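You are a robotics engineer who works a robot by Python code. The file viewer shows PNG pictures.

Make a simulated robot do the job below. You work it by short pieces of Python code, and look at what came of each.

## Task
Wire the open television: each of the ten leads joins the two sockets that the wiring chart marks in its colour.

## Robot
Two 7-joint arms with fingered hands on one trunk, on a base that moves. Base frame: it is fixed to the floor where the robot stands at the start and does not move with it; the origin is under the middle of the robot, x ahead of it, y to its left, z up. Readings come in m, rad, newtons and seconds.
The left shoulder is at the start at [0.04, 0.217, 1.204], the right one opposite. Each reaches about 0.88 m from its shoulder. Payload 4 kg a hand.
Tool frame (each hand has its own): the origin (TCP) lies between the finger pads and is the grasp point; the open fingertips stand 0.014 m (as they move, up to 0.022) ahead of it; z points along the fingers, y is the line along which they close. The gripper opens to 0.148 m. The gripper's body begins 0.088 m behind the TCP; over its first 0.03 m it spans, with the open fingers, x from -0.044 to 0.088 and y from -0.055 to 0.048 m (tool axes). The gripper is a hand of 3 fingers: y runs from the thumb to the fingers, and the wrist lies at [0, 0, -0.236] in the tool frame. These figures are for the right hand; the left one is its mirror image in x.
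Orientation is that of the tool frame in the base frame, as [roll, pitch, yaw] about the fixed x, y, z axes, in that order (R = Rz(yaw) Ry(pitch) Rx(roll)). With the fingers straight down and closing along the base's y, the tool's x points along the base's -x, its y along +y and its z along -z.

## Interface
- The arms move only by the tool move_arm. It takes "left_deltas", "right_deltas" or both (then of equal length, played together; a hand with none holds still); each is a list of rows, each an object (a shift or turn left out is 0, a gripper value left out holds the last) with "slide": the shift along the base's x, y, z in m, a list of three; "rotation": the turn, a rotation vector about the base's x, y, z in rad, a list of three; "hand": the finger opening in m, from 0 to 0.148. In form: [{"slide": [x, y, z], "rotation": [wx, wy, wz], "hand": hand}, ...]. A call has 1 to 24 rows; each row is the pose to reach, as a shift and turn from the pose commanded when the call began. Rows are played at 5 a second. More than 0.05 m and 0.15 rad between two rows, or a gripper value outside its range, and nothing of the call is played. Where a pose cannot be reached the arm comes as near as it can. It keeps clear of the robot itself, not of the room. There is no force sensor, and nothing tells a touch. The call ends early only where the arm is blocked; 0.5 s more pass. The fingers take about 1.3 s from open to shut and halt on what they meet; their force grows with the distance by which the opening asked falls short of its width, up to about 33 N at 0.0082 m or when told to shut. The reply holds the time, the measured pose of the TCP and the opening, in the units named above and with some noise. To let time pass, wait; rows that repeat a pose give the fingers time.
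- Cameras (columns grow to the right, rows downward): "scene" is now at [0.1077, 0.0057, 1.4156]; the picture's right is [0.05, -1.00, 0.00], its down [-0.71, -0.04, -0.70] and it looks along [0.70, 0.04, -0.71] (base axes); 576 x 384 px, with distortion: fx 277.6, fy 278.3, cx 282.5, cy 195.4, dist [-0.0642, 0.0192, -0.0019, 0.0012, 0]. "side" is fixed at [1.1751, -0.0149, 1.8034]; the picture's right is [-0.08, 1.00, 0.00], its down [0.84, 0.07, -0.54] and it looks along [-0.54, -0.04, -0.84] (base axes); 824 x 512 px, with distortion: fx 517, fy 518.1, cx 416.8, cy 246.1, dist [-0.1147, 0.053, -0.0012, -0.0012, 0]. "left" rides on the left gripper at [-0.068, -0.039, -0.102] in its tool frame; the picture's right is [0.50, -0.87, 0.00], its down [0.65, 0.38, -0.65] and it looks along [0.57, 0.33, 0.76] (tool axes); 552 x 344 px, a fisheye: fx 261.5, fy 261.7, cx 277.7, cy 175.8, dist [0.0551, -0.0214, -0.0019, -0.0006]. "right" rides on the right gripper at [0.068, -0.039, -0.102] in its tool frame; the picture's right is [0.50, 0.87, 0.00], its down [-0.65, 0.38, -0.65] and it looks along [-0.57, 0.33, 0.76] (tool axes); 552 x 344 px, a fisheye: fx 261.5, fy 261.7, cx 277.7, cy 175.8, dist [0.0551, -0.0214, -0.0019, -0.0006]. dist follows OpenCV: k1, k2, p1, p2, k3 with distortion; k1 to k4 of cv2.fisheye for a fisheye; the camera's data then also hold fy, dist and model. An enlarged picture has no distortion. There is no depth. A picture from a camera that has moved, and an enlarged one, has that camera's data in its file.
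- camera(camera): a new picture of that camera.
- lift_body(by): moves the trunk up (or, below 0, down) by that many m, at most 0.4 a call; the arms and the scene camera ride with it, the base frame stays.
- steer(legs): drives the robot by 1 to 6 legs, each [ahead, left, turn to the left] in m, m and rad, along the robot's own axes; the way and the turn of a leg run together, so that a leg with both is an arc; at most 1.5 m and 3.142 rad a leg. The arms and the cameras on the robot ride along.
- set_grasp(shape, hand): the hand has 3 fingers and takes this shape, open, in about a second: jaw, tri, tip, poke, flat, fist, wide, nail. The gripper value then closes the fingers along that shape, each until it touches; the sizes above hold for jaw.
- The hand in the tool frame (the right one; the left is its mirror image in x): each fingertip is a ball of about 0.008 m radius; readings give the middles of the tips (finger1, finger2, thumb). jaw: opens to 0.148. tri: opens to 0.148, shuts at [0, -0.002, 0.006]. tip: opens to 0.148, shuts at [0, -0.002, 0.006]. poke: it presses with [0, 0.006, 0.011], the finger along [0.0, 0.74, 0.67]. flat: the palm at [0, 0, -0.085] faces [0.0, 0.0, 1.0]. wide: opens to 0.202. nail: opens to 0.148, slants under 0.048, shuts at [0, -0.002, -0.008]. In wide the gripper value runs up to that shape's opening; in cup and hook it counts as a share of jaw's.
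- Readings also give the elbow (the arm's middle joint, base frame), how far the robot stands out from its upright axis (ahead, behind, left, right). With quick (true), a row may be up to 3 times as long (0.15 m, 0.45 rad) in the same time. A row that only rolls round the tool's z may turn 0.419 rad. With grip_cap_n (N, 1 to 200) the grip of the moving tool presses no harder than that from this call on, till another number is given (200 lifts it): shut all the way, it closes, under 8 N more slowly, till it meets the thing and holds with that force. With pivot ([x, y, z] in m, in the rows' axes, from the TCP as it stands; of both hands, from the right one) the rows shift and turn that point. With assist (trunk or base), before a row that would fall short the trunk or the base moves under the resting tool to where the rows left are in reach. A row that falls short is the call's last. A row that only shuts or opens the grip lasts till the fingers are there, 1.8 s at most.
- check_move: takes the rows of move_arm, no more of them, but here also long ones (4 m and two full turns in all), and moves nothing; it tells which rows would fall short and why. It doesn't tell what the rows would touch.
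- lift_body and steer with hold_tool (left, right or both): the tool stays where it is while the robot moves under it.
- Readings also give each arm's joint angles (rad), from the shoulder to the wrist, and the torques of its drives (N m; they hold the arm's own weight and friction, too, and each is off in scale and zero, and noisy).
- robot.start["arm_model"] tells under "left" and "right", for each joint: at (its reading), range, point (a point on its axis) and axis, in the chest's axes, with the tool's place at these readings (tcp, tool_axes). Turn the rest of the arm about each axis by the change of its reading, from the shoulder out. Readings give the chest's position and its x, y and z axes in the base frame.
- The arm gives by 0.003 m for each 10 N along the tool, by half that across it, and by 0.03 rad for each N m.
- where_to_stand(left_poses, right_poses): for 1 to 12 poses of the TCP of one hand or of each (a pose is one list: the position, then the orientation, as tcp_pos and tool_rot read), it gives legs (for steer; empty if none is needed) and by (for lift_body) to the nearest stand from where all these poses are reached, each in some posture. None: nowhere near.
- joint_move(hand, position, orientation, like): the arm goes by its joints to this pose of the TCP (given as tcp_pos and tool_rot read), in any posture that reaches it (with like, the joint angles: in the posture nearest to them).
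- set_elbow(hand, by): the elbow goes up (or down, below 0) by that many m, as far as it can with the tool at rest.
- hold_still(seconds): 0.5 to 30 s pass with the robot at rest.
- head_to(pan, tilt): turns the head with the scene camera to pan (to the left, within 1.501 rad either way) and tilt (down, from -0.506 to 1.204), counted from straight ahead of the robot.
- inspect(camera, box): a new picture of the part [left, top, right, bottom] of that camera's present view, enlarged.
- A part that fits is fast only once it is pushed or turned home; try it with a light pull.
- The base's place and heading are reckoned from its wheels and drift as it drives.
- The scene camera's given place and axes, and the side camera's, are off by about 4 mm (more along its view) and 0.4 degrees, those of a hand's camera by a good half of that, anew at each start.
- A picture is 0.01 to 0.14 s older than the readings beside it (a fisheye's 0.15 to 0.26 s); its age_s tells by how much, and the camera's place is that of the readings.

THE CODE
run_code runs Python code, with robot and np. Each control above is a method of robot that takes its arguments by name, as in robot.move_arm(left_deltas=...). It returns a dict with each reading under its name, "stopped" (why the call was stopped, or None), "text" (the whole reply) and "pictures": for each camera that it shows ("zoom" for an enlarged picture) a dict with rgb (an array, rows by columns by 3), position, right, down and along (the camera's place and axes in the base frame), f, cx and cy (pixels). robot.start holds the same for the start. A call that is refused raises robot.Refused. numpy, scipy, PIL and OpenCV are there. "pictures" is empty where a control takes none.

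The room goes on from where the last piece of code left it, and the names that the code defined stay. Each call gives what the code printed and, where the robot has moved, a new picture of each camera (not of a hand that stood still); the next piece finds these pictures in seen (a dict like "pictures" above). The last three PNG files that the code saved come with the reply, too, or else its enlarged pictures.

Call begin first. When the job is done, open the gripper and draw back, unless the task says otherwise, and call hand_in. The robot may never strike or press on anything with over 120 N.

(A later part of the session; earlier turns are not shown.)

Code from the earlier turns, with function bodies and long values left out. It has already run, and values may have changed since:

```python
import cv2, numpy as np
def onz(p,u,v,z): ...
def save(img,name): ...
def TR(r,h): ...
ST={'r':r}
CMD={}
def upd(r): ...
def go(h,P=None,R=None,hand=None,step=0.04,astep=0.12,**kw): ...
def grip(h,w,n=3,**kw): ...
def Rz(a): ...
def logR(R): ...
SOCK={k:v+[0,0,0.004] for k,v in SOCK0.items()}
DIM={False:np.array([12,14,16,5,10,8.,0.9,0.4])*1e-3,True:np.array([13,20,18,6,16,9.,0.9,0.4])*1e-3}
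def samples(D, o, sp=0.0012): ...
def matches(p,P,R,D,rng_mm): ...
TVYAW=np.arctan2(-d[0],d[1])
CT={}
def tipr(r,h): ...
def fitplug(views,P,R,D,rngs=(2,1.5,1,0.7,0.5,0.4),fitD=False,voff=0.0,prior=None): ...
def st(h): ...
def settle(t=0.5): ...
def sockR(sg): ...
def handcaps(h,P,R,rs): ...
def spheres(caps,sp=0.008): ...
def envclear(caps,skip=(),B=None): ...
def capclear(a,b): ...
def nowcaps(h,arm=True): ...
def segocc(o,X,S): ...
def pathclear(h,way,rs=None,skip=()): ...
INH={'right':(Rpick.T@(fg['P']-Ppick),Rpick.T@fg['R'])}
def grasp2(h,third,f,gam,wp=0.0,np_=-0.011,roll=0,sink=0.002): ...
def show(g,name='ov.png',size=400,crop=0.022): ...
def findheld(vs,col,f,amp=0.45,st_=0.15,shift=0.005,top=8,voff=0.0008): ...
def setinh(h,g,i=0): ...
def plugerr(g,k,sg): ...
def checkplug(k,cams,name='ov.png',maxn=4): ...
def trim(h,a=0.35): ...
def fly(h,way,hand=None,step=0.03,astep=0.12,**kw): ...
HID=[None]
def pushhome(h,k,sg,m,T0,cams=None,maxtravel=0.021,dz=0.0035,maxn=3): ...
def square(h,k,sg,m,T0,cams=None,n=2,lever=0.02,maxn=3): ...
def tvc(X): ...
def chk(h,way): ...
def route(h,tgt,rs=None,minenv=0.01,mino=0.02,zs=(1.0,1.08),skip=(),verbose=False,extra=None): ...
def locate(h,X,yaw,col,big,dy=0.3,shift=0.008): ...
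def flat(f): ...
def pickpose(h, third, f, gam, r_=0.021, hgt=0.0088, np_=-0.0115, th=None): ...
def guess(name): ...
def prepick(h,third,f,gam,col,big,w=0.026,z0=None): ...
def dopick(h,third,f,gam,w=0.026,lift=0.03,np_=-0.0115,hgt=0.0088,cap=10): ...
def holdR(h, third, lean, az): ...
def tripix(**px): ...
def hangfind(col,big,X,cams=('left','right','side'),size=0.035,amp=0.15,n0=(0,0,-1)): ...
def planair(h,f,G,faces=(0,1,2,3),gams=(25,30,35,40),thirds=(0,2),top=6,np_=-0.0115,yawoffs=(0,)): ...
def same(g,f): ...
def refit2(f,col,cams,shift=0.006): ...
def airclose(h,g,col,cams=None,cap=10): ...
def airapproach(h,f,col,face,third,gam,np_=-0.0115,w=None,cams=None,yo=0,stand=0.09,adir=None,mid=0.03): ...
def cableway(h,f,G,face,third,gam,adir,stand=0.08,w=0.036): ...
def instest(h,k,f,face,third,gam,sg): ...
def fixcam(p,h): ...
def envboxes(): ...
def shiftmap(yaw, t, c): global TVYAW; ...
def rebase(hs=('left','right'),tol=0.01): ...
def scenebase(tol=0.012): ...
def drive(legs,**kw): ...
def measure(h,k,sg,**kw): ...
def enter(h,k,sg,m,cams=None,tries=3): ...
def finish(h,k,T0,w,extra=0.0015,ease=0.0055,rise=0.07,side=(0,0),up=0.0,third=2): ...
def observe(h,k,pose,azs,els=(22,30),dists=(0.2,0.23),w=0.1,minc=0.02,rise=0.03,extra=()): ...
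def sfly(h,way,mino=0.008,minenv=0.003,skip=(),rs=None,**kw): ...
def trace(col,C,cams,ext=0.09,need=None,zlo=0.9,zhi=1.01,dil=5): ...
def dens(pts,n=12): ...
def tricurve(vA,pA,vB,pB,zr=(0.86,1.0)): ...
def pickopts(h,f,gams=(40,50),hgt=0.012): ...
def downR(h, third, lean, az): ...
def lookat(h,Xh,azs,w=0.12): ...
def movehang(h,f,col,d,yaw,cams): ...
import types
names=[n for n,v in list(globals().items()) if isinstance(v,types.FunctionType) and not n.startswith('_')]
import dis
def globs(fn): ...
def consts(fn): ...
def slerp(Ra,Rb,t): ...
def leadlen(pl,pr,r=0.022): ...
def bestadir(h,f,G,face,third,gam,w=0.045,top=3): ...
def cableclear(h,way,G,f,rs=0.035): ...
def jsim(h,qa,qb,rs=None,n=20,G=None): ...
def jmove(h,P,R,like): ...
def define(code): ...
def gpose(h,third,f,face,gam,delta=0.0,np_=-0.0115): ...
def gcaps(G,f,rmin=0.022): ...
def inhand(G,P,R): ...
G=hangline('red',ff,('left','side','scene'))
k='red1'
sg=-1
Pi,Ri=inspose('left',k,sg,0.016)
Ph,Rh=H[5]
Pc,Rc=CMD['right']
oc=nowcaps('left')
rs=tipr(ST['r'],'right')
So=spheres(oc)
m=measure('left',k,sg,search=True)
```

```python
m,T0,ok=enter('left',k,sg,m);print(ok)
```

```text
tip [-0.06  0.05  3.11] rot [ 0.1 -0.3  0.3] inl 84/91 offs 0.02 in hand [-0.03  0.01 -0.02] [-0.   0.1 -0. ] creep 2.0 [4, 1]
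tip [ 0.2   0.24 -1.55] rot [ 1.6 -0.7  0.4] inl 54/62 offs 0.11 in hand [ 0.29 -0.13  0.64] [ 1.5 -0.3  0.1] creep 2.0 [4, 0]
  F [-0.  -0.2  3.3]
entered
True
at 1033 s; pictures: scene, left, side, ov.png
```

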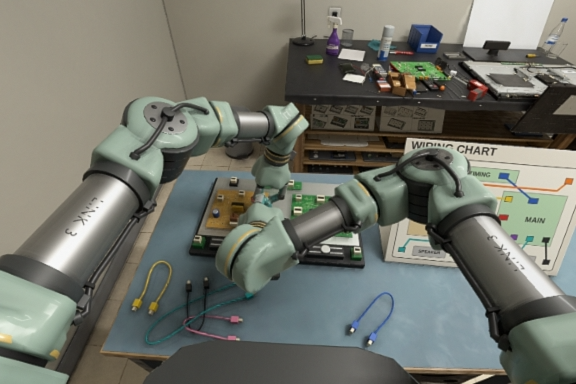

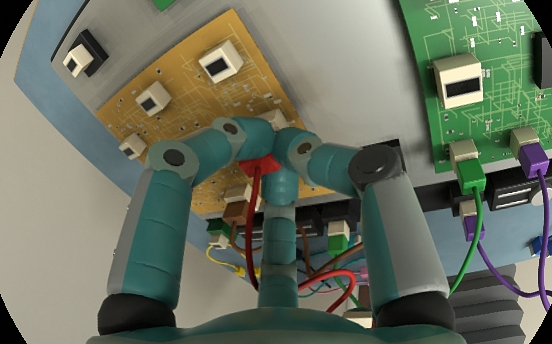

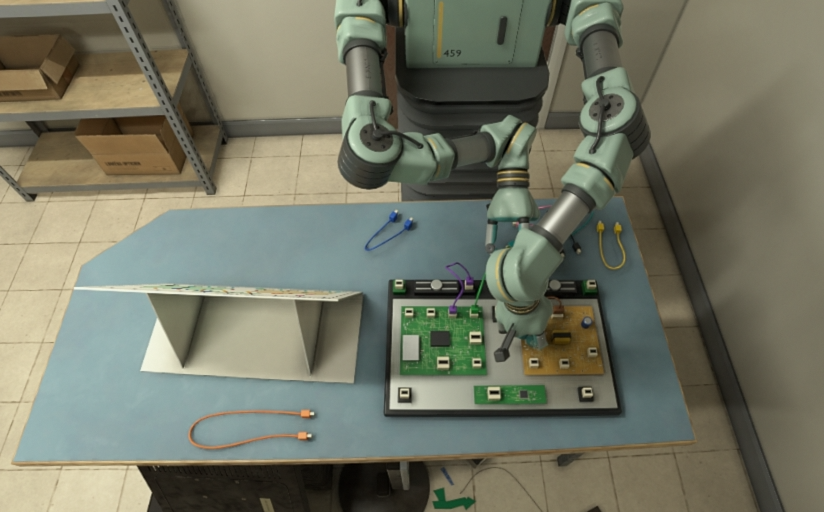

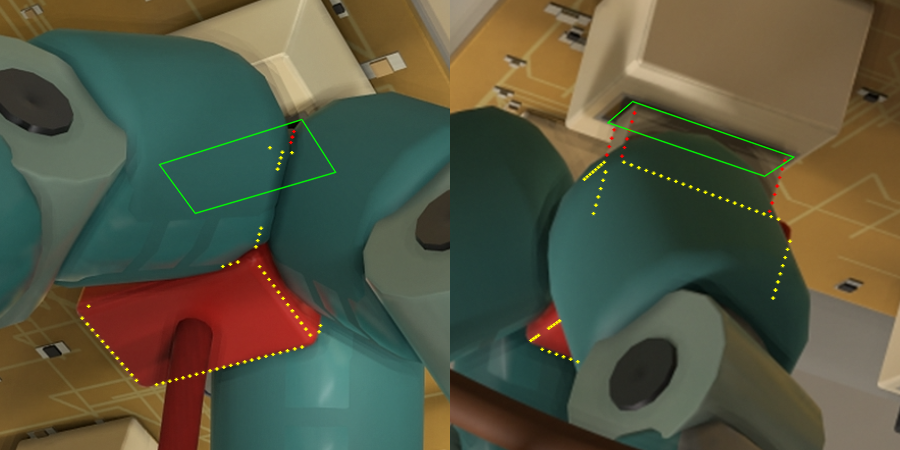

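```python
m,F=pushhome('left',k,sg,m,T0)
if np.abs(m['a'][:2]).max()>2:
    o=square('left',k,sg,m,T0);m=o[0] if isinstance(o,tuple) else o
```

```text
tip [-0.05  0.11 -2.38] rot [ 3.9 -0.4  1.6] inl 50/56 offs 0.09 in hand [-0.16  0.33  1.28] [3.8 0.  1.4] creep 2.5 [3, 0]
  travel 3.5 F [ 1.1 -2.3  5.2]
tip [ 0.08 -0.12 -2.8 ] rot [7.8 0.7 1.9] inl 54/58 offs 0.09 in hand [-0.1   0.15  1.47] [3.9 1.2 0.3] creep 1.8 [3, 0]
  travel 7.0 F [-0.4 -3.7  6.5]
tip [-0.3   0.49 -3.67] rot [14.8  0.5  1.3] inl 63/68 offs 0.06 in hand [0.09 0.89 1.93] [ 7.  -0.2 -0.7] creep 1.8 [3, 0]
  travel 10.5 F [ 2.5 -6.5  7.1]
tip [-0.23  0.48 -3.24] rot [10.   0.7  0.2] inl 55/62 offs 0.02 in hand [ 0.01 -0.81  0.96] [ 5.8  0.5 -0. ] creep 1.8 [3, 0]
  F [ 3.5 -8.5  5.8]
tip [-0.83  0.51 -2.99] rot [-1.1  2.  -0.9] inl 66/75 offs 0.01 in hand [-0.01 -0.84 -0.04] [-3.9  1.8 -0.8] creep 1.9 [3, 0]
  F [ 5.7 -8.1  6.8]
at 1048 s; pictures: scene, left, side, ov.png
```

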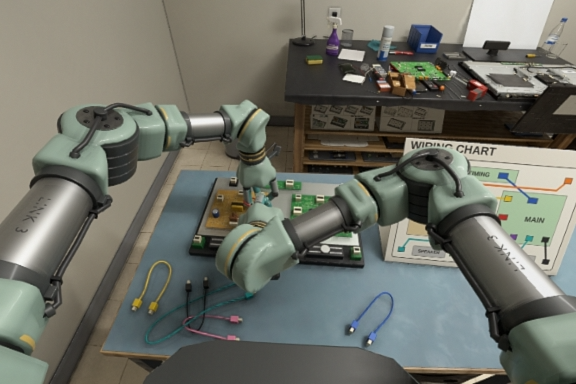

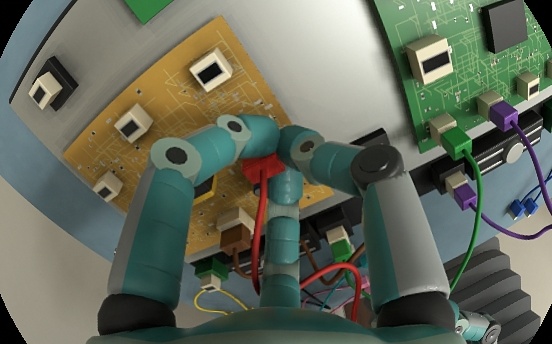

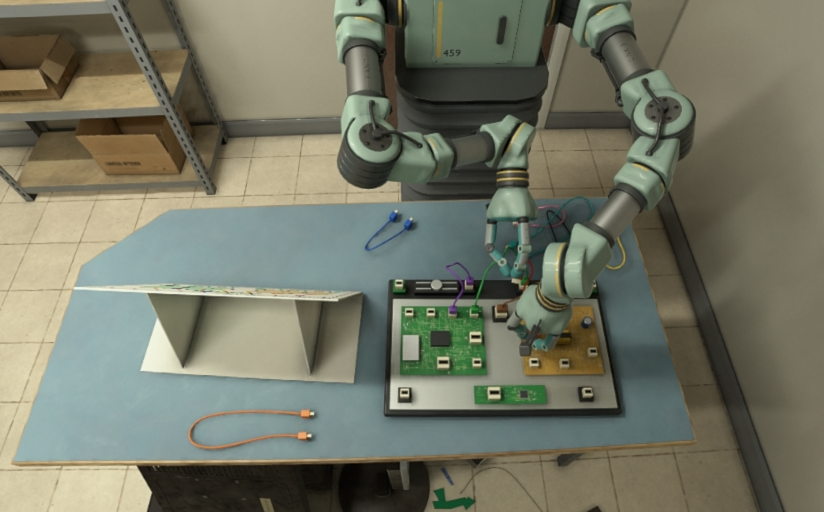

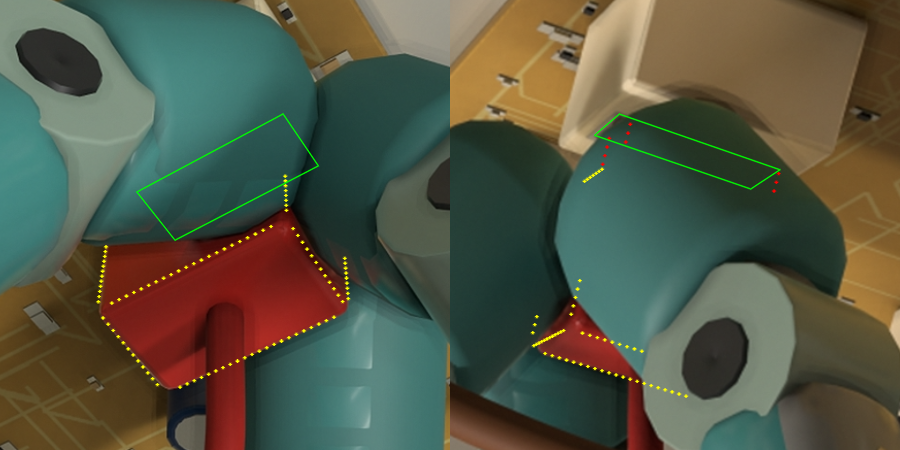

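```python
define('''
def tipsin(h):
    F=np.array(ST['r'][h+'_fingertips']);p,R=INH[h];return ((F-p)@R*1000).round(1)
''')
st('left');print(tipsin('left'),INH['left'][1].round(2),m.keys(),m['e'],m['a'])
P,R=TR(ST['r'],'left');print([tvc(P+R@np.array(t)).round(1) for t in ST['r']['left_fingertips']],R[:,2].round(2))
print(envclear(nowcaps('left',False),skip=(k,)))
```

```text
left tcp [0.7782, 0.1605, 0.9132] q [1.593, 0.22, -1.969, 1.066, -1.702, 1.417, -1.218] elbow [0.5547, 0.3239, 1.2368] w 0.0071 tips r [0.0116 0.0121 0.0071]
[[ 11.7   6.5  -8.1]
 [-11.7   6.5  -7.6]
 [ -0.6  15.2  -8.2]] [[-1.    0.02  0.03]
 [-0.02 -1.    0.05]
 [ 0.03  0.05  1.  ]] dict_keys(['P', 'R', 'D', 'offs', 'n', 'inl', 'rms', 'views', 'e', 'a', 'L']) [-0.831   0.5095 -2.9899] [-1.1359  1.9538 -0.8538]
[array([127.7,  51.2, 908.4]), array([104.3,  51.6, 908.7]), array([115.3,  42.6, 909.2])] [-0.   -0.07 -1.  ]
(0.0124, 'caps')
at 1048 s; pictures: none, as the robot has not moved
```

```python
fS=dict(P=m['P'].copy(),R=m['R'].copy(),D=DIM[True])
go('left',CMD['left'][0]+np.array([0,-0.001,0.0015]),CMD['left'][1],step=0.001)
grip('left',0.016,n=2,grip_cap_n=10);grip('left',0.03,n=3);settle(0.6)
g=refit2(fS,'red',('left','right'),shift=0.004);show(g);print(plugerr(g,k,sg))
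```

```text
P [0.7743 0.17   0.8999] n [ 0.1527 -0.1977 -0.9684] w [ 0.0483 -0.9772  0.2066] inl 178/200 rms 0.046 [-0.1 -0.9  0.6  0.1  0.9 -0.6]
(array([-1.2401, -0.074 , -3.6671]), array([-12.0261,  -8.0325,  -0.7192]))
at 1053 s; pictures: scene, left, side, ov.png
```

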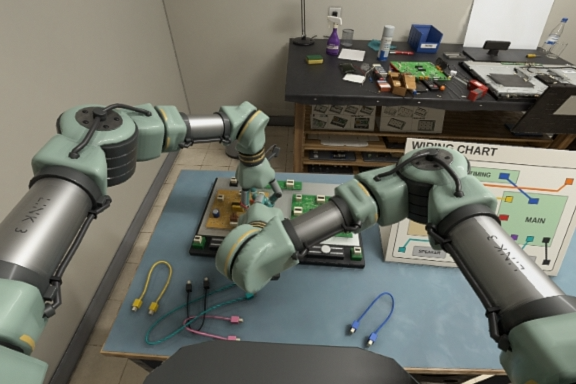

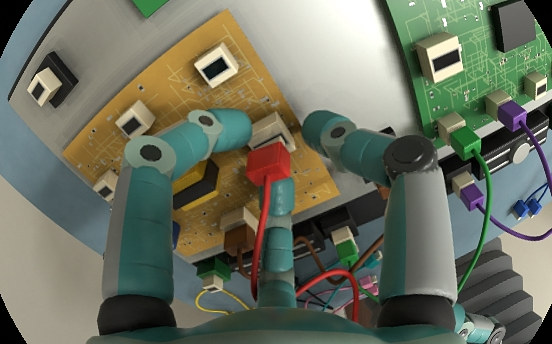

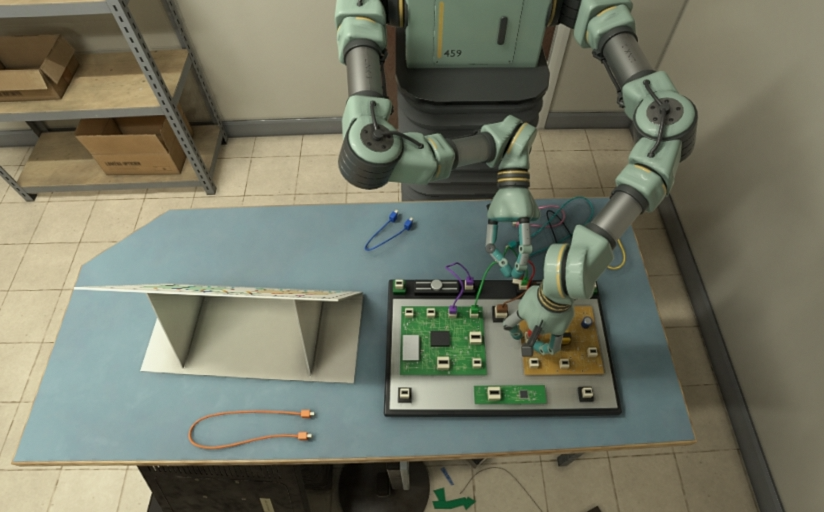

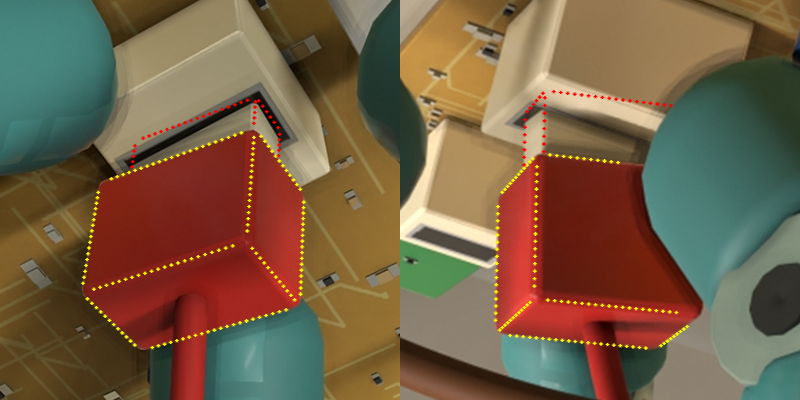

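```python
pp=g['P']-0.012*g['R'][:,2];print(tvc(pp),tvc(SOCK[k]))
ex=Rz(TVYAW)[:,0];ey=Rz(TVYAW)[:,1]
pp=pp+ex*((SOCK[k]-pp)@ex)*0.6+ey*0.0008
g2=dict(g,R=sockR(sg),P=pp+0.012*sockR(sg)[:,2])
e,Rg,Rn=pincherr('left',2,g2,0,np.radians(6),0,np_=-0.012);print(e*1000,np.degrees(logR(Rg@Rn.T)))
way=[(CMD['left'][0]+e,Rg)];print(pathclear('left',way,skip=(k,)))
if np.linalg.norm(e)<0.015:
    fly('left',way,step=0.003,astep=0.04);settle(0.5)
    g=refit2(g,'red',('left','right'),shift=0.003);show(g)
    pp=g['P']-0.012*g['R'][:,2];pp=pp+ex*((SOCK[k]-pp)@ex)*0.6+ey*0.0008;g2=dict(g,R=sockR(sg),P=pp+0.012*sockR(sg)[:,2])
    e,Rg,Rn=pincherr('left',2,g2,0,np.radians(6),0,np_=-0.012);print(e*1000)
```

```text
[111.4418  62.2344 911.5013] [115.4237  58.1323 895.8   ]
[0.2141 0.0601 6.8165] [ 9.3891  0.0239 -0.3444]
{'ik': True, 'env': (0.0067, 'caps'), 'other': 0.03, 'arm': (0.1876, 'plug_brown2'), 'q': array([ 1.62,  0.11, -2.07,  0.99, -1.76,  1.51, -1.21])}
P [0.7751 0.1685 0.8986] n [-0.0767 -0.0504 -0.9958] w [ 0.1054 -0.9936  0.0418] inl 76/124 rms 0.053 [-0.2  0.1 -0.6  0.3 -0.1  0.6]
[ 0.4379 -3.6802 -3.0915]
at 1056 s; pictures: scene, left, side, ov.png
```

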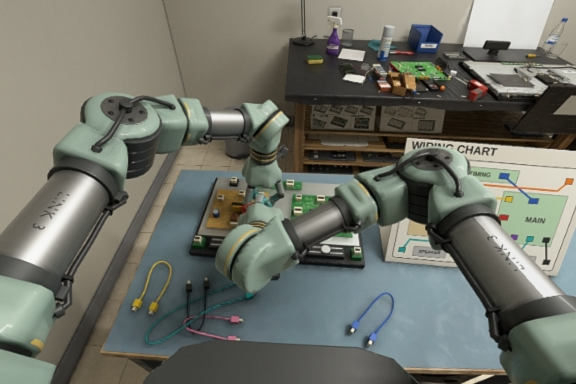

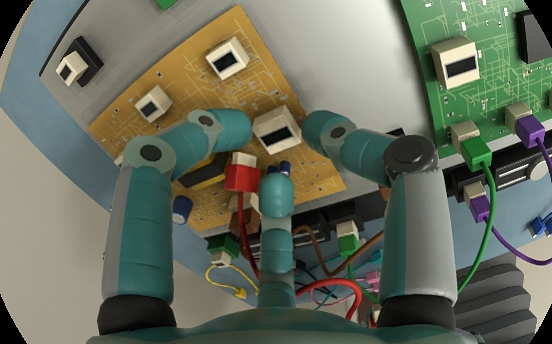

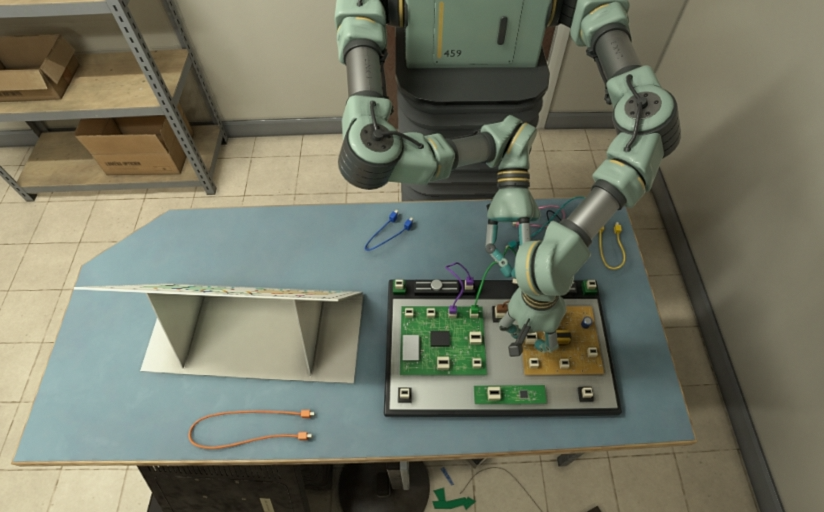

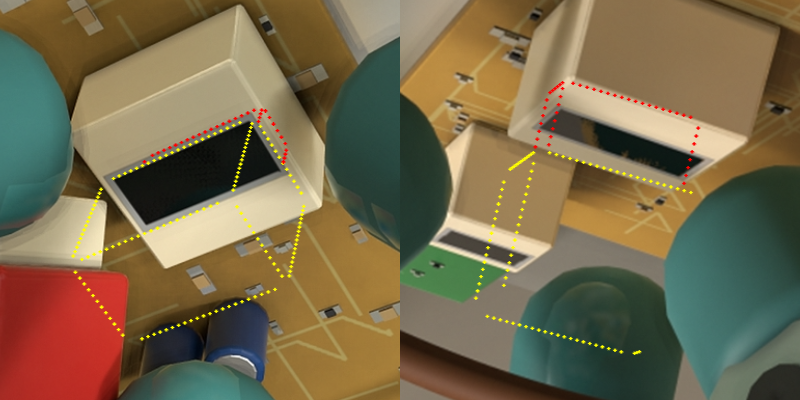

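```python
pL=robot.camera(camera='left')['pictures']['left'];pR=robot.camera(camera='right')['pictures']['right'];save(pR['rgb'],'r.png')
X=onz(pL,241,178,0.92);print(tvc(X))
z=robot.inspect(camera='right',box=[270,40,420,200]);save(z['pictures']['zoom']['rgb'],'rz.png')
ff=hangfind('red',True,X,cams=('left','right'),amp=0.5,n0=(0,0,-1),size=0.04);print(tvc(ff['P']))
```

```text
[114.5657  78.4126 920.    ]
P [0.7707 0.1893 0.9106] n [ 0.468  -0.1731 -0.8666] w [-0.8298 -0.4235 -0.3635] inl 72/102 rms 0.053 [-0.1144 -0.0177 -0.3405  0.1135  0.019   0.343 ]
[110.9517  79.2073 910.6325]
at 1056 s; pictures: r.png, rz.png, ov.png
```

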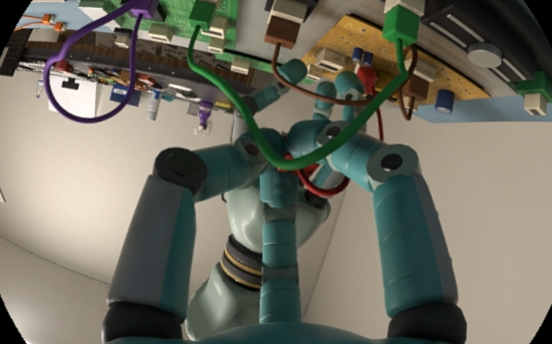

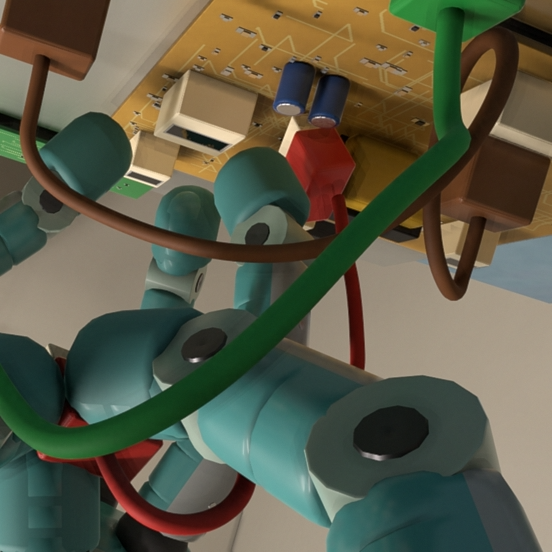

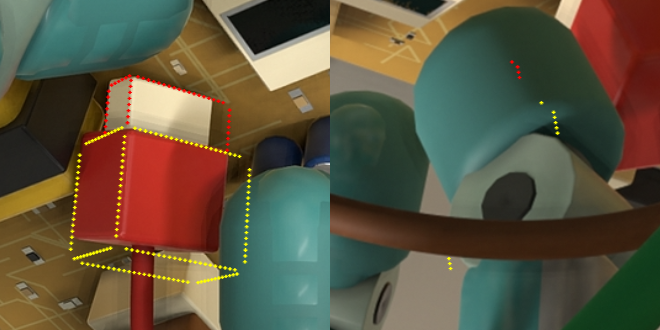

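```python
INH.pop('left',None);GAP.pop('left',None);HID.clear() if hasattr(HID,'clear') else print(HID)
PL0,RL0=CMD['left'];PR0,RR0=CMD['right'];up=np.array([0,0,1.])
W=dict(left=[(PL0+up*0.04+np.array([0.004,-0.004,0]),RL0),(PL0+up*0.10+np.array([0.01,-0.015,0]),RL0)],right=[(PR0+up*0.04,RR0),(PR0+up*0.10+np.array([-0.01,0.0,0]),RR0)])
print(run2([W],env=0.002,step=0.008))
```

```text
{'env': (0.0158, 'red1'), 'hands': 0.0304, 'dist': 0, 'arm': (0.1539, 'chart'), 'body': 0.057, 'ikleft': True, 'ikright': True, 'L': 0.0, 'th': 0, 'loops': 0.015}
left tcp [0.7885, 0.1505, 1.0175] q [1.812, 0.08, -2.054, 0.986, -1.7, 1.689, -1.306] elbow [0.5502, 0.2746, 1.306] w 0.0299 tips r [0.0223 0.0232 0.0226]
right tcp [0.6769, 0.122, 1.084] q [1.7, 0.024, -1.742, 2.098, 1.623, -2.368, 1.581] elbow [0.6027, -0.1379, 1.2746] w 0.0078 tips r [0.0122 0.012  0.0057]
True
at 1060 s; pictures: scene, right, left, side
```

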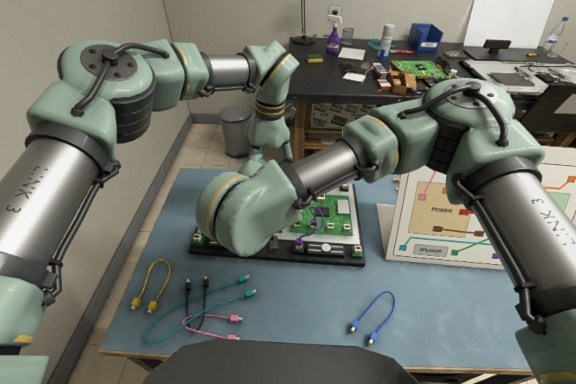

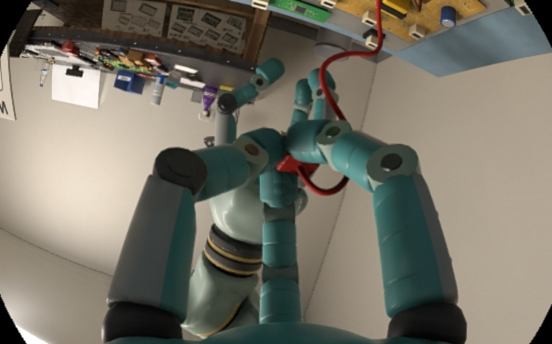

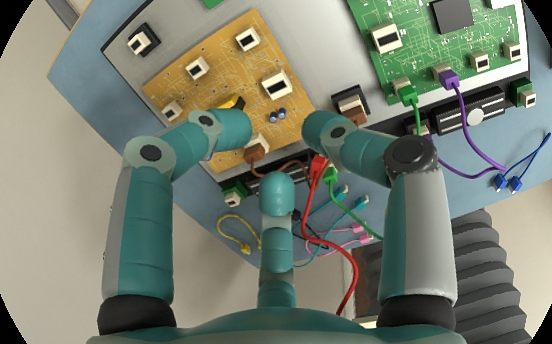

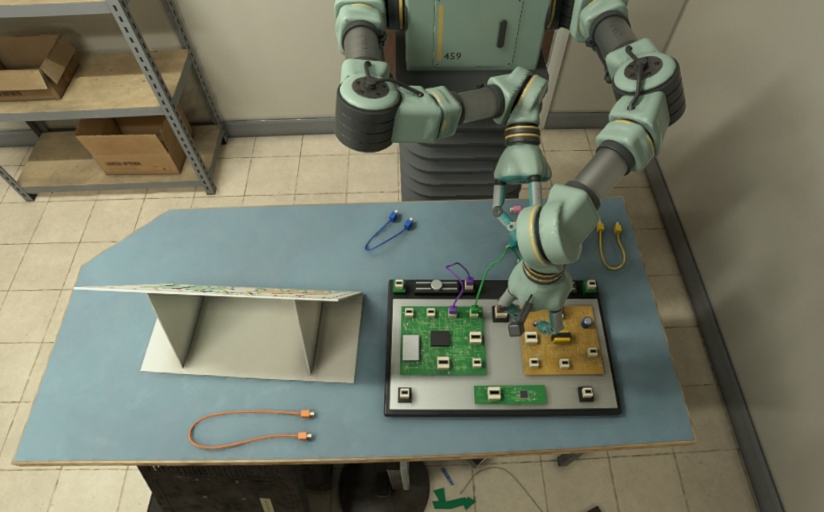

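```python
PL0,RL0=CMD['left'];RLt=holdR('left',2,np.radians(35),np.radians(90))
lg=True if rollof(RL0,RLt)>0 else False;print(np.degrees(rollof(RL0,RLt,lg)))
way=[(np.array([0.79,0.22,1.04]),rotpath(RL0,RLt,0.3,lg)),(np.array([0.77,0.27,1.06]),rotpath(RL0,RLt,0.65,lg)),(np.array([0.74,0.29,1.07]),RLt)]
print(armok('left',way))
if run2([dict(left=way,right=[CMD['right']]*3)],step=0.02,astep=0.12):
    PR0,RR0=CMD['right'];way=[(PR0+np.array([0.005,0,0.14]),RR0)];print(pathclear('right',way),chk('right',way));sfly('right',way,step=0.008)
```

```text
-175.37793081309658
[ 1.7284  0.7159 -1.7836  1.1466 -1.3063  1.6192  1.3117]
{'env': (0.1068, 'plug_brown2'), 'hands': 0.0506, 'dist': 0, 'arm': (0.1925, 'chart'), 'body': 0.094, 'ikleft': True, 'ikright': True, 'L': 0.0, 'th': 0, 'loops': 0.084}
left tcp [0.7388, 0.2909, 1.0703] q [1.733, 0.728, -1.773, 1.173, -1.316, 1.621, 1.332] elbow [0.4628, 0.4844, 1.2745] w 0.0299 tips r [0.0223 0.0231 0.0226]
right tcp [0.6766, 0.1224, 1.0845] q [1.702, 0.026, -1.742, 2.101, 1.623, -2.368, 1.58] elbow [0.6022, -0.1383, 1.2778] w 0.0071 tips r [0.0122 0.012  0.007 ]
{'ik': True, 'env': (0.1744, 'plug_green2'), 'other': 0.1269, 'arm': (0.2068, 'chart'), 'q': array([ 1.93,  0.07, -1.51,  2.  ,  1.87, -2.34,  1.37])} every row is in reach
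at 1073 s; pictures: scene, right, left, side
```

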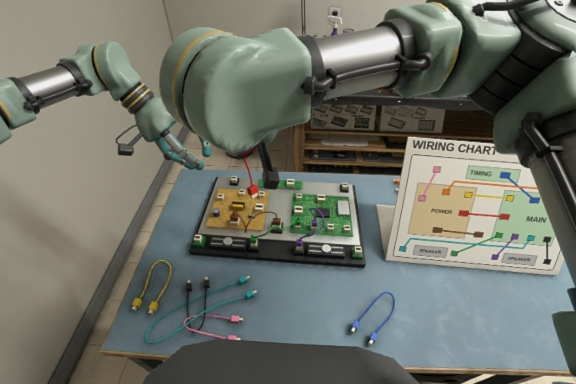

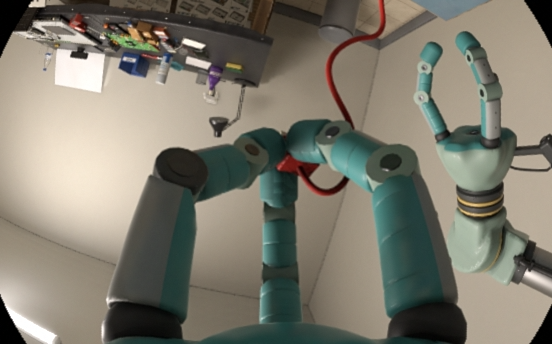

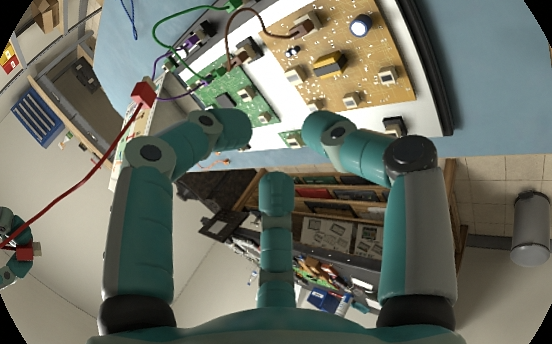

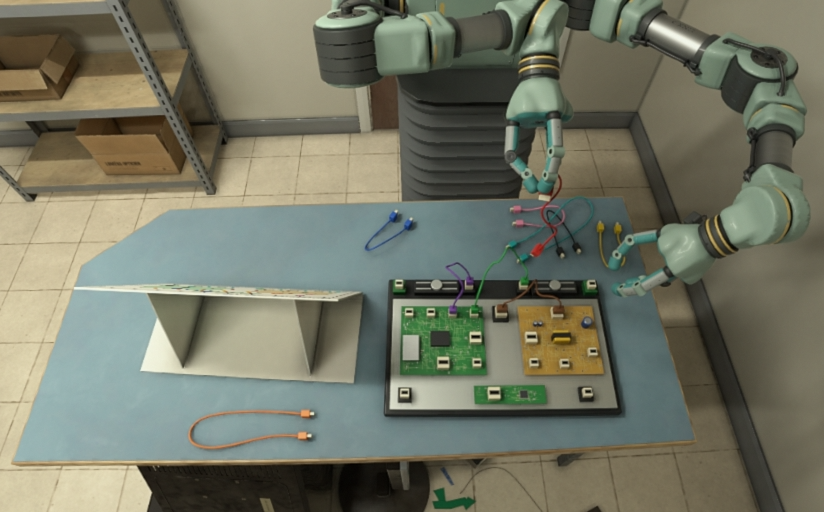

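```python
PR0,RR0=CMD['right'];RRt=downR('right',2,np.radians(55),np.radians(-115))@Rz(np.radians(15));PRt=np.array([0.70,0.04,1.26])
print(np.degrees(rollof(RR0,RRt)))
way=[(PR0+(PRt-PR0)*t,rotpath(RR0,RRt,t)) for t in (0.33,0.66,1)];print(armok('right',way))
PL0,RL0=CMD['left'];wl=[(PL0+(np.array([0.68,0.19,1.08])-PL0)*t,RL0) for t in (0,0.3,1)]
if run2([dict(left=wl,right=way)],step=0.008,astep=0.05): settle(2.5)
```

```text
-123.43649523789436
[ 1.2532  0.3484 -0.4309  1.9823  2.0135 -2.1142 -1.9165]
{'env': (0.1368, 'plug_brown1'), 'hands': 0.1605, 'dist': 0, 'arm': (0.1296, 'chartbk'), 'body': 0.149, 'ikleft': True, 'ikright': True, 'L': 0.0, 'th': 0, 'loops': 0.114}
left tcp [0.678, 0.1887, 1.0803] q [1.751, 0.761, -1.726, 1.639, -1.337, 1.335, 1.833] elbow [0.4503, 0.4931, 1.2846] w 0.0299 tips r [0.0223 0.0231 0.0226]
right tcp [0.699, 0.0401, 1.2612] q [1.262, 0.351, -0.438, 1.99, 2.019, -2.114, -1.902] elbow [0.5931, -0.2734, 1.1588] w 0.0074 tips r [0.0122 0.012  0.0059]
at 1089 s; pictures: scene, right, left, side
```

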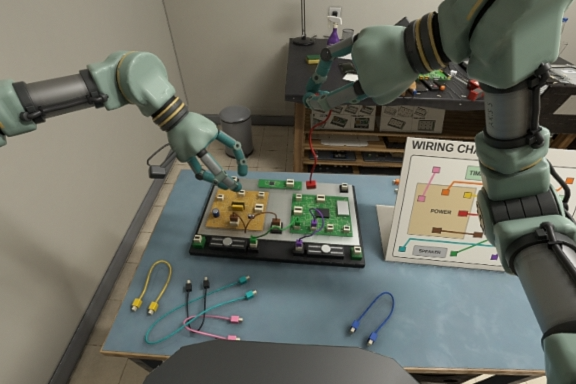

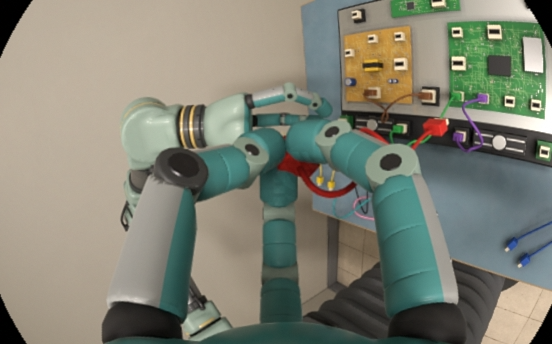

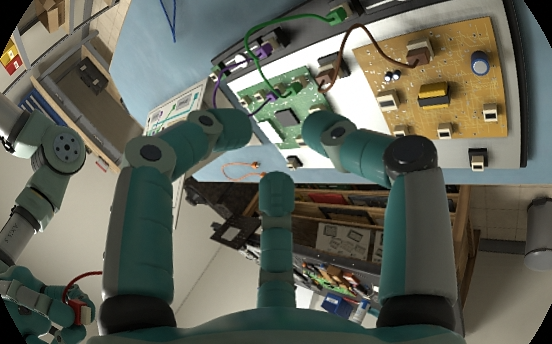

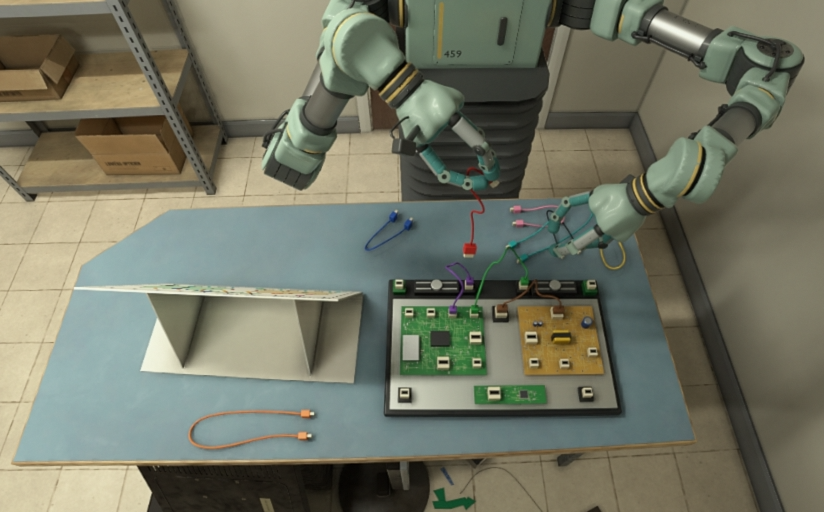

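```python
r=upd(robot.set_elbow(hand='right',by=0.14));st('right');settle(1.0)
X=tripix(side=(469,249),scene=(311,184),right=(436,127))
ff=hangfind('red',True,X,cams=('right','side','scene'),amp=0.6,n0=(0.2,0,-0.95))
G=hangline('red',ff,('right','side','scene'),need=2);G=hangline('red',ff,('side','scene','left'),need=2)
G=hangline('red',ff,('side','scene'))
O1=plan2('left',ff,G,'red1',-86,gams=(12,18,24,30),dls=(-10,0,10),yaws=(0,-20,20),spots=((0.68,0.04),),partner='red2',top=10)
```

```text
right tcp [0.6986, 0.04, 1.2611] q [1.442, 0.578, -0.782, 1.99, 1.929, -1.632, -2.066] elbow [0.5794, -0.3441, 1.2157] w 0.0074 tips r [0.0122 0.012  0.0059]
tri [0.701  0.0331 1.0691] [0.7 1.3 1.2]
Traceback (most recent call last):
  File "code220", line 3, in <module>
    ff=hangfind('red',True,X,cams=('right','side','scene'),amp=0.6,n0=(0.2,0,-0.95))
  File "code46", line 11, in findfree
    return bestfit(views,c[:5],D,voff=0.0008,rngs=(2.5,2,1.5,1,.7,.5,.4))
IndexError: list index out of range
at 1091 s; pictures: scene, side, 2797_zoom.png, 2799_zoom.png, 2801_zoom.png
```

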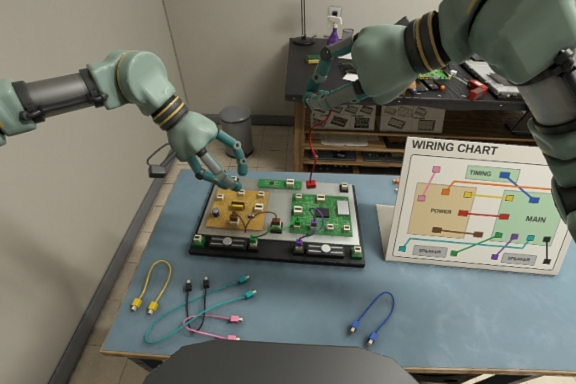

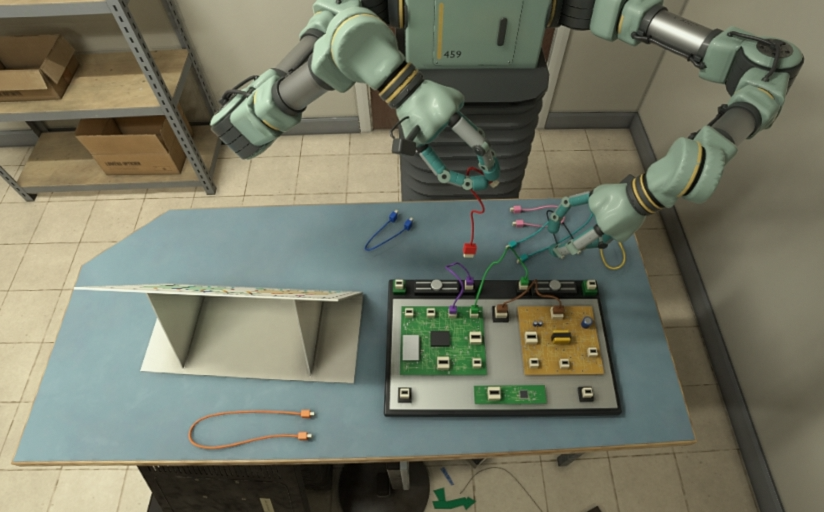

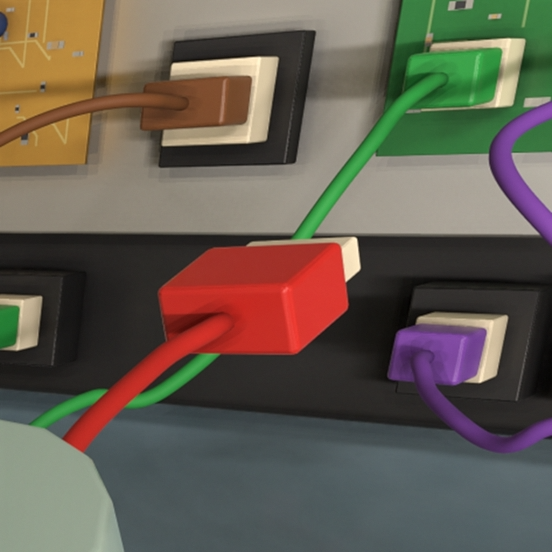

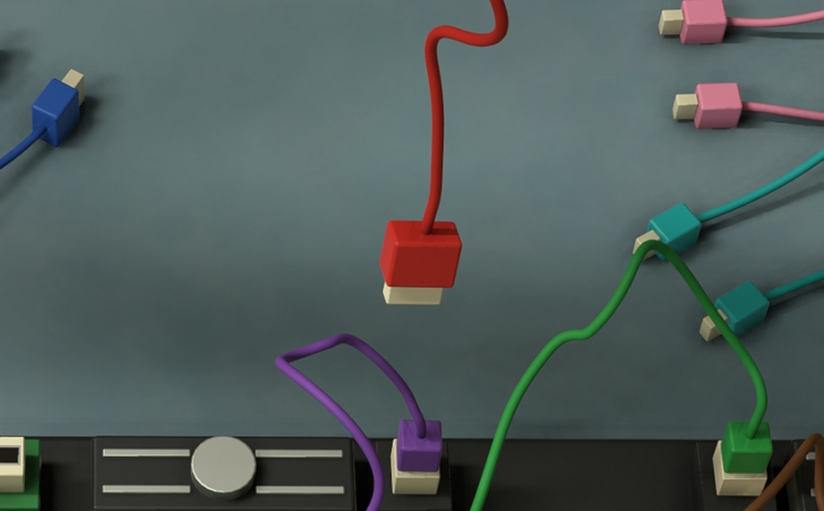

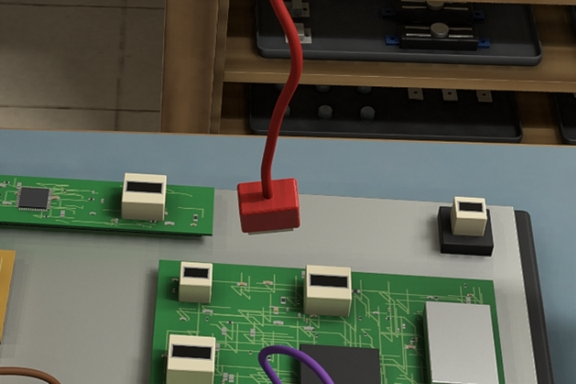

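```python
for fn in (enter,pushhome,square,samples,matches,fitplug,checkplug,finish):
    ins=list(dis.get_instructions(fn))
    for i,x in enumerate(ins):
        if x.argval=='HID': print(fn.__name__,[str(y.argval) if y.argval is not None else y.opname for y in ins[max(0,i-4):i+7]])
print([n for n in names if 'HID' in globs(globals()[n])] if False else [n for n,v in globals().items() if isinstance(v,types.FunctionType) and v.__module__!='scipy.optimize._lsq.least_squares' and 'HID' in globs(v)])
```

```text
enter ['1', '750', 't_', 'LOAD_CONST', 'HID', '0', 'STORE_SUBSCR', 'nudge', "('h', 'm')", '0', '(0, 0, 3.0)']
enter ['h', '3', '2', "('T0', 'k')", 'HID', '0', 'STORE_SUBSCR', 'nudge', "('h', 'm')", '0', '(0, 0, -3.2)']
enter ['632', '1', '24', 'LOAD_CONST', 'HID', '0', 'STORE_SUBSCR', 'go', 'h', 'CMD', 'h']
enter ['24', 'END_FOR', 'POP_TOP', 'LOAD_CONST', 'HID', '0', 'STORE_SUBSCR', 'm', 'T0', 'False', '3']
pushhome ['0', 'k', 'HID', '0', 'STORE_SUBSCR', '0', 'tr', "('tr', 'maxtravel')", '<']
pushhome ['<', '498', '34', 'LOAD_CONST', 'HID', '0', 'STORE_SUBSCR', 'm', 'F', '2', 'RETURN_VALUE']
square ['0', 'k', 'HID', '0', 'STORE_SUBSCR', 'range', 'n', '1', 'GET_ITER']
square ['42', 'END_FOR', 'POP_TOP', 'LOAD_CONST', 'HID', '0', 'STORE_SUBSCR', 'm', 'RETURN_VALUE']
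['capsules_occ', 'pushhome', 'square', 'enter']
at 1091 s; pictures: none, as the robot has not moved
```

```python
HID.append(None)
ff=hangfind('red',True,X,cams=('right','side','scene'),amp=0.6,n0=(0.2,0,-0.95))
G=hangline('red',ff,('side','scene'))
O1=plan2('left',ff,G,'red1',-86,gams=(12,18,24,30),dls=(-10,0,10),yaws=(0,-20,20),spots=((0.68,0.04),),partner='red2',top=10)
```

```text
P [0.7032 0.0332 1.0605] n [ 0.3746 -0.0813 -0.9236] w [-0.1469  0.9784 -0.1457] inl 250/325 rms 0.049 [-0.5348 -0.4263 -0.036  -0.1284  0.1419 -0.3453  0.6631  0.2841  0.3835]
lead [(-5, 1, 14), (-12, 2, 32), (-17, 0, 58), (-21, -2, 82), (-13, 1, 99), (-2, 11, 116), (6, 9, 134), (-3, -3, 149), (-17, -18, 180)]
face 0 third 2 g24 d0 yaw -20 spot (0.68, 0.04) gap 2 az 94 cab 0.014 oth 0.046 mg 0.27 0 0 [-1.7  0.9  2.3] [-1.8  1.7 -1.3]
face 0 third 0 g24 d0 yaw 20 spot (0.68, 0.04) gap 0 az 94 cab 0.014 oth 0.046 mg 0.24 0 0 [-2.4  1.1  1.6] [-2.5  2.   2.8]
face 0 third 2 g24 d10 yaw -20 spot (0.68, 0.04) gap 2 az 96 cab 0.012 oth 0.039 mg 0.28 0 0 [-1.5  1.1  2.1] [-1.8  1.6 -1.1]
face 0 third 0 g30 d0 yaw -20 spot (0.68, 0.04) gap 0 az 94 cab 0.015 oth 0.060 mg 0.18 0 2 [-1.6  0.9  0. ] [-2.   1.9  2.8]
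face 0 third 0 g24 d10 yaw 0 spot (0.68, 0.04) gap 0 az 96 cab 0.012 oth 0.039 mg 0.15 0 0 [-1.8  1.   0.7] [-2.7  2.1  2.8]
face 0 third 0 g24 d-10 yaw 20 spot (0.68, 0.04) gap 0 az 92 cab 0.011 oth 0.057 mg 0.19 0 0 [-2.7  1.2  1.7] [-2.4  2.1  2.6]
face 0 third 0 g24 d0 yaw -20 spot (0.68, 0.04) gap 0 az 94 cab 0.014 oth 0.046 mg 0.13 0 2 [-1.7  1.   0.2] [-2.   1.8  2.9]
face 0 third 2 g18 d0 yaw -20 spot (0.68, 0.04) gap 2 az 94 cab 0.007 oth 0.033 mg 0.32 0 0 [-1.8  1.   2.4] [-1.7  1.6 -1.2]
face 0 third 0 g24 d10 yaw 20 spot (0.68, 0.04) gap 0 az 96 cab 0.012 oth 0.039 mg 0.09 0 0 [-2.1  1.   1.3] [-2.5  2.   2.9]
face 0 third 0 g18 d0 yaw 0 spot (0.68, 0.04) gap 0 az 94 cab 0.007 oth 0.033 mg 0.23 0 0 [-2.1  1.   0.9] [-2.5  2.   2.8]
{'cable': 90, 'ik2': 50, 'ik': 38, 'other': 6}
at 1091 s; pictures: ov.png
```

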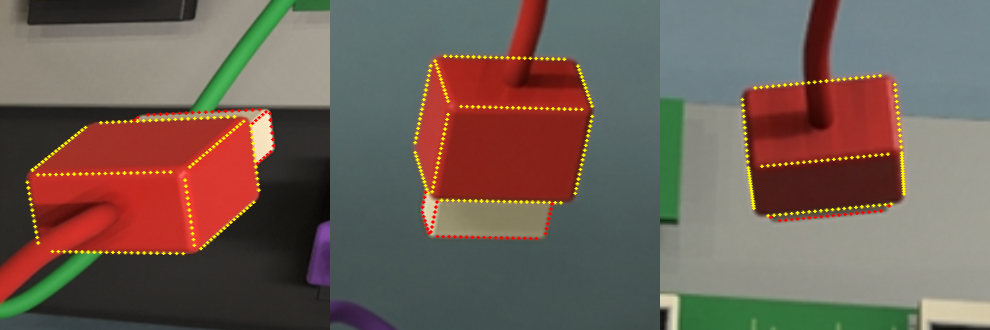

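```python
print(consts(airclose),consts(grip),consts(setinh),consts(findheld),consts(grasp2))
ins=list(dis.get_instructions(airclose));print([str(y.argval) for y in ins if y.argval is not None][:120])
```

```text
[('airclose', ('OTHER', 'print', 'grip', 'settle', 'view', 'findheld', 'show', 'setinh', 'TR', 'ST', 'T', 'np', 'array', 'round', 'tolist'), [None, 0.0, 4, ('n', 'grip_cap_n'), 0, 1.0, 'P', 'R', 2, 0.004, 0.03, 400, ('size',), 'r', 'z in plug', 'tips', '_fingertips', 1000, 1])] [('grip', ('upd', 'robot', 'move_arm', 'np', 'array'), [None, '_deltas', 'hand', '_width', '_fingertips', ()])] [('setinh', ('TR', 'ST', 'T', 'INH'), [None, 'r', 'P', 'offs', 'R'])] [('findheld', ('rots', 'coarse', 'id', 'len', 'tri', 'zip', 'np', 'linalg', 'norm', 'append', 'sum', 'max', 'sort', 'bestfit', 'print', 'desc', 'ravel'), [None, 'D', 'P', 'R', 2, 100000, ('top',), 1, 'position', 0.01, 0, 0.003, 100, 0.001, ('key',), (2, 1.5, 1, 0.7, 0.5, 0.4), ('voff', 'rngs', 'prior'), 'views', 'offs', 1000]), ('<genexpr>', (), [None]), ('<lambda>', (), [None, 0]), ('<lambda>', (), [None, 2, 0.004])] [('grasp2', ('Rz', 'graspR', 'abs', 'np', 'sin', 'array', 'fdirs'), [None, 'D', 'R', 0.5, 0, 1, 2, 0.008, 0.866, 'P', (0, 0, 0.006)])]
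['0', 'cams', '1', '40', 'h', 'OTHER', 'h', '2', 'cams', 'print', 'grip', 'h', '0.0', '4', 'cap', "('n', 'grip_cap_n')", '4', '0', '1', 'settle', '1.0', '1', 'cams', 'c', '2', '0', '2', '198', 'c', 'view', "('c', 'g')", 'P', 'g', 'R', '2', '2', '2', '0.004', '5', '10', '0.03', '3', '2', '126', 'vs', 'c', 'findheld', "('vs', 'col')", 'g', '3', 'gh', 'show', 'gh', '400', "('size',)", '2', 'setinh', "('h', 'gh')", '2', 'TR', 'ST', 'r', 'h', '2', '2', "('P', 'R')", 'print', 'z in plug', 'gh', 'R', 'T', 'R', '2', '2', '2', '4', 'tips', 'np', 'array', 'ST', 'r', 'h', '_fingertips', '0', '1', 't', '2', '0', '2', '596', 't', 'np', 'round', 'gh', 'R', 'T', "('P', 'R')", 't', '4', '0', 'gh', 'P', '10', '4', '1000', '5', '1', '2', 'tolist', '0', '2', '454', '2', 't', '4', 'gh', '2', '2', 'c', '0']
at 1091 s; pictures: none, as the robot has not moved
```

```python
define('''
CLOSE=dict(w=0.0105,cap=20)
def heldfit(h,g,col,cams):
    vs=[view(c,g['P']-g['R'][:,2]*0.004,0.03) for c in cams];gh=findheld(vs,col,g);show(gh,size=400);setinh(h,gh)
    print('z in plug',INH[h][1][2].round(2),'tips',tipsin(h).tolist());return gh
def airclose(h,g,col,cams=None,cap=None):
    cams=cams or (h,OTHER[h])
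    print(grip(h,CLOSE['w']+0.009,n=2,grip_cap_n=8)[0]);print(grip(h,CLOSE['w'],n=4,grip_cap_n=cap or CLOSE['cap'])[0]);settle(1.0)
    return heldfit(h,g,col,cams)
''')
O1=plan2('left',ff,G,'red1',-86,gams=(21,),dls=(0,),thirds=(2,),yaws=(-20,),spots=((0.68,0.04),),partner='red2',top=10)
d=O1[0];gL=airgrab('left',d,'red')
```

```text
face 0 third 2 g21 d0 yaw -20 spot (0.68, 0.04) gap 2 az 94 cab 0.011 oth 0.039 mg 0.30 0 0 [-1.7  0.9  2.3] [-1.8  1.7 -1.3]
{'ik2': 1, 'cable': 1}
holder every row is in reach 0.1553 (0.2243, 'chart') lead to other hand 0.114
P [0.6768 0.0371 1.0601] n [ 0.4085 -0.227  -0.8841] w [ 0.1973  0.9676 -0.1573] inl 73/139 rms 0.049 [ 0.   0.   0.   0.   0.5  0.1 -0.  -0.5 -0.1]
poor fit
at 1096 s; pictures: scene, right, side, ov.png
```

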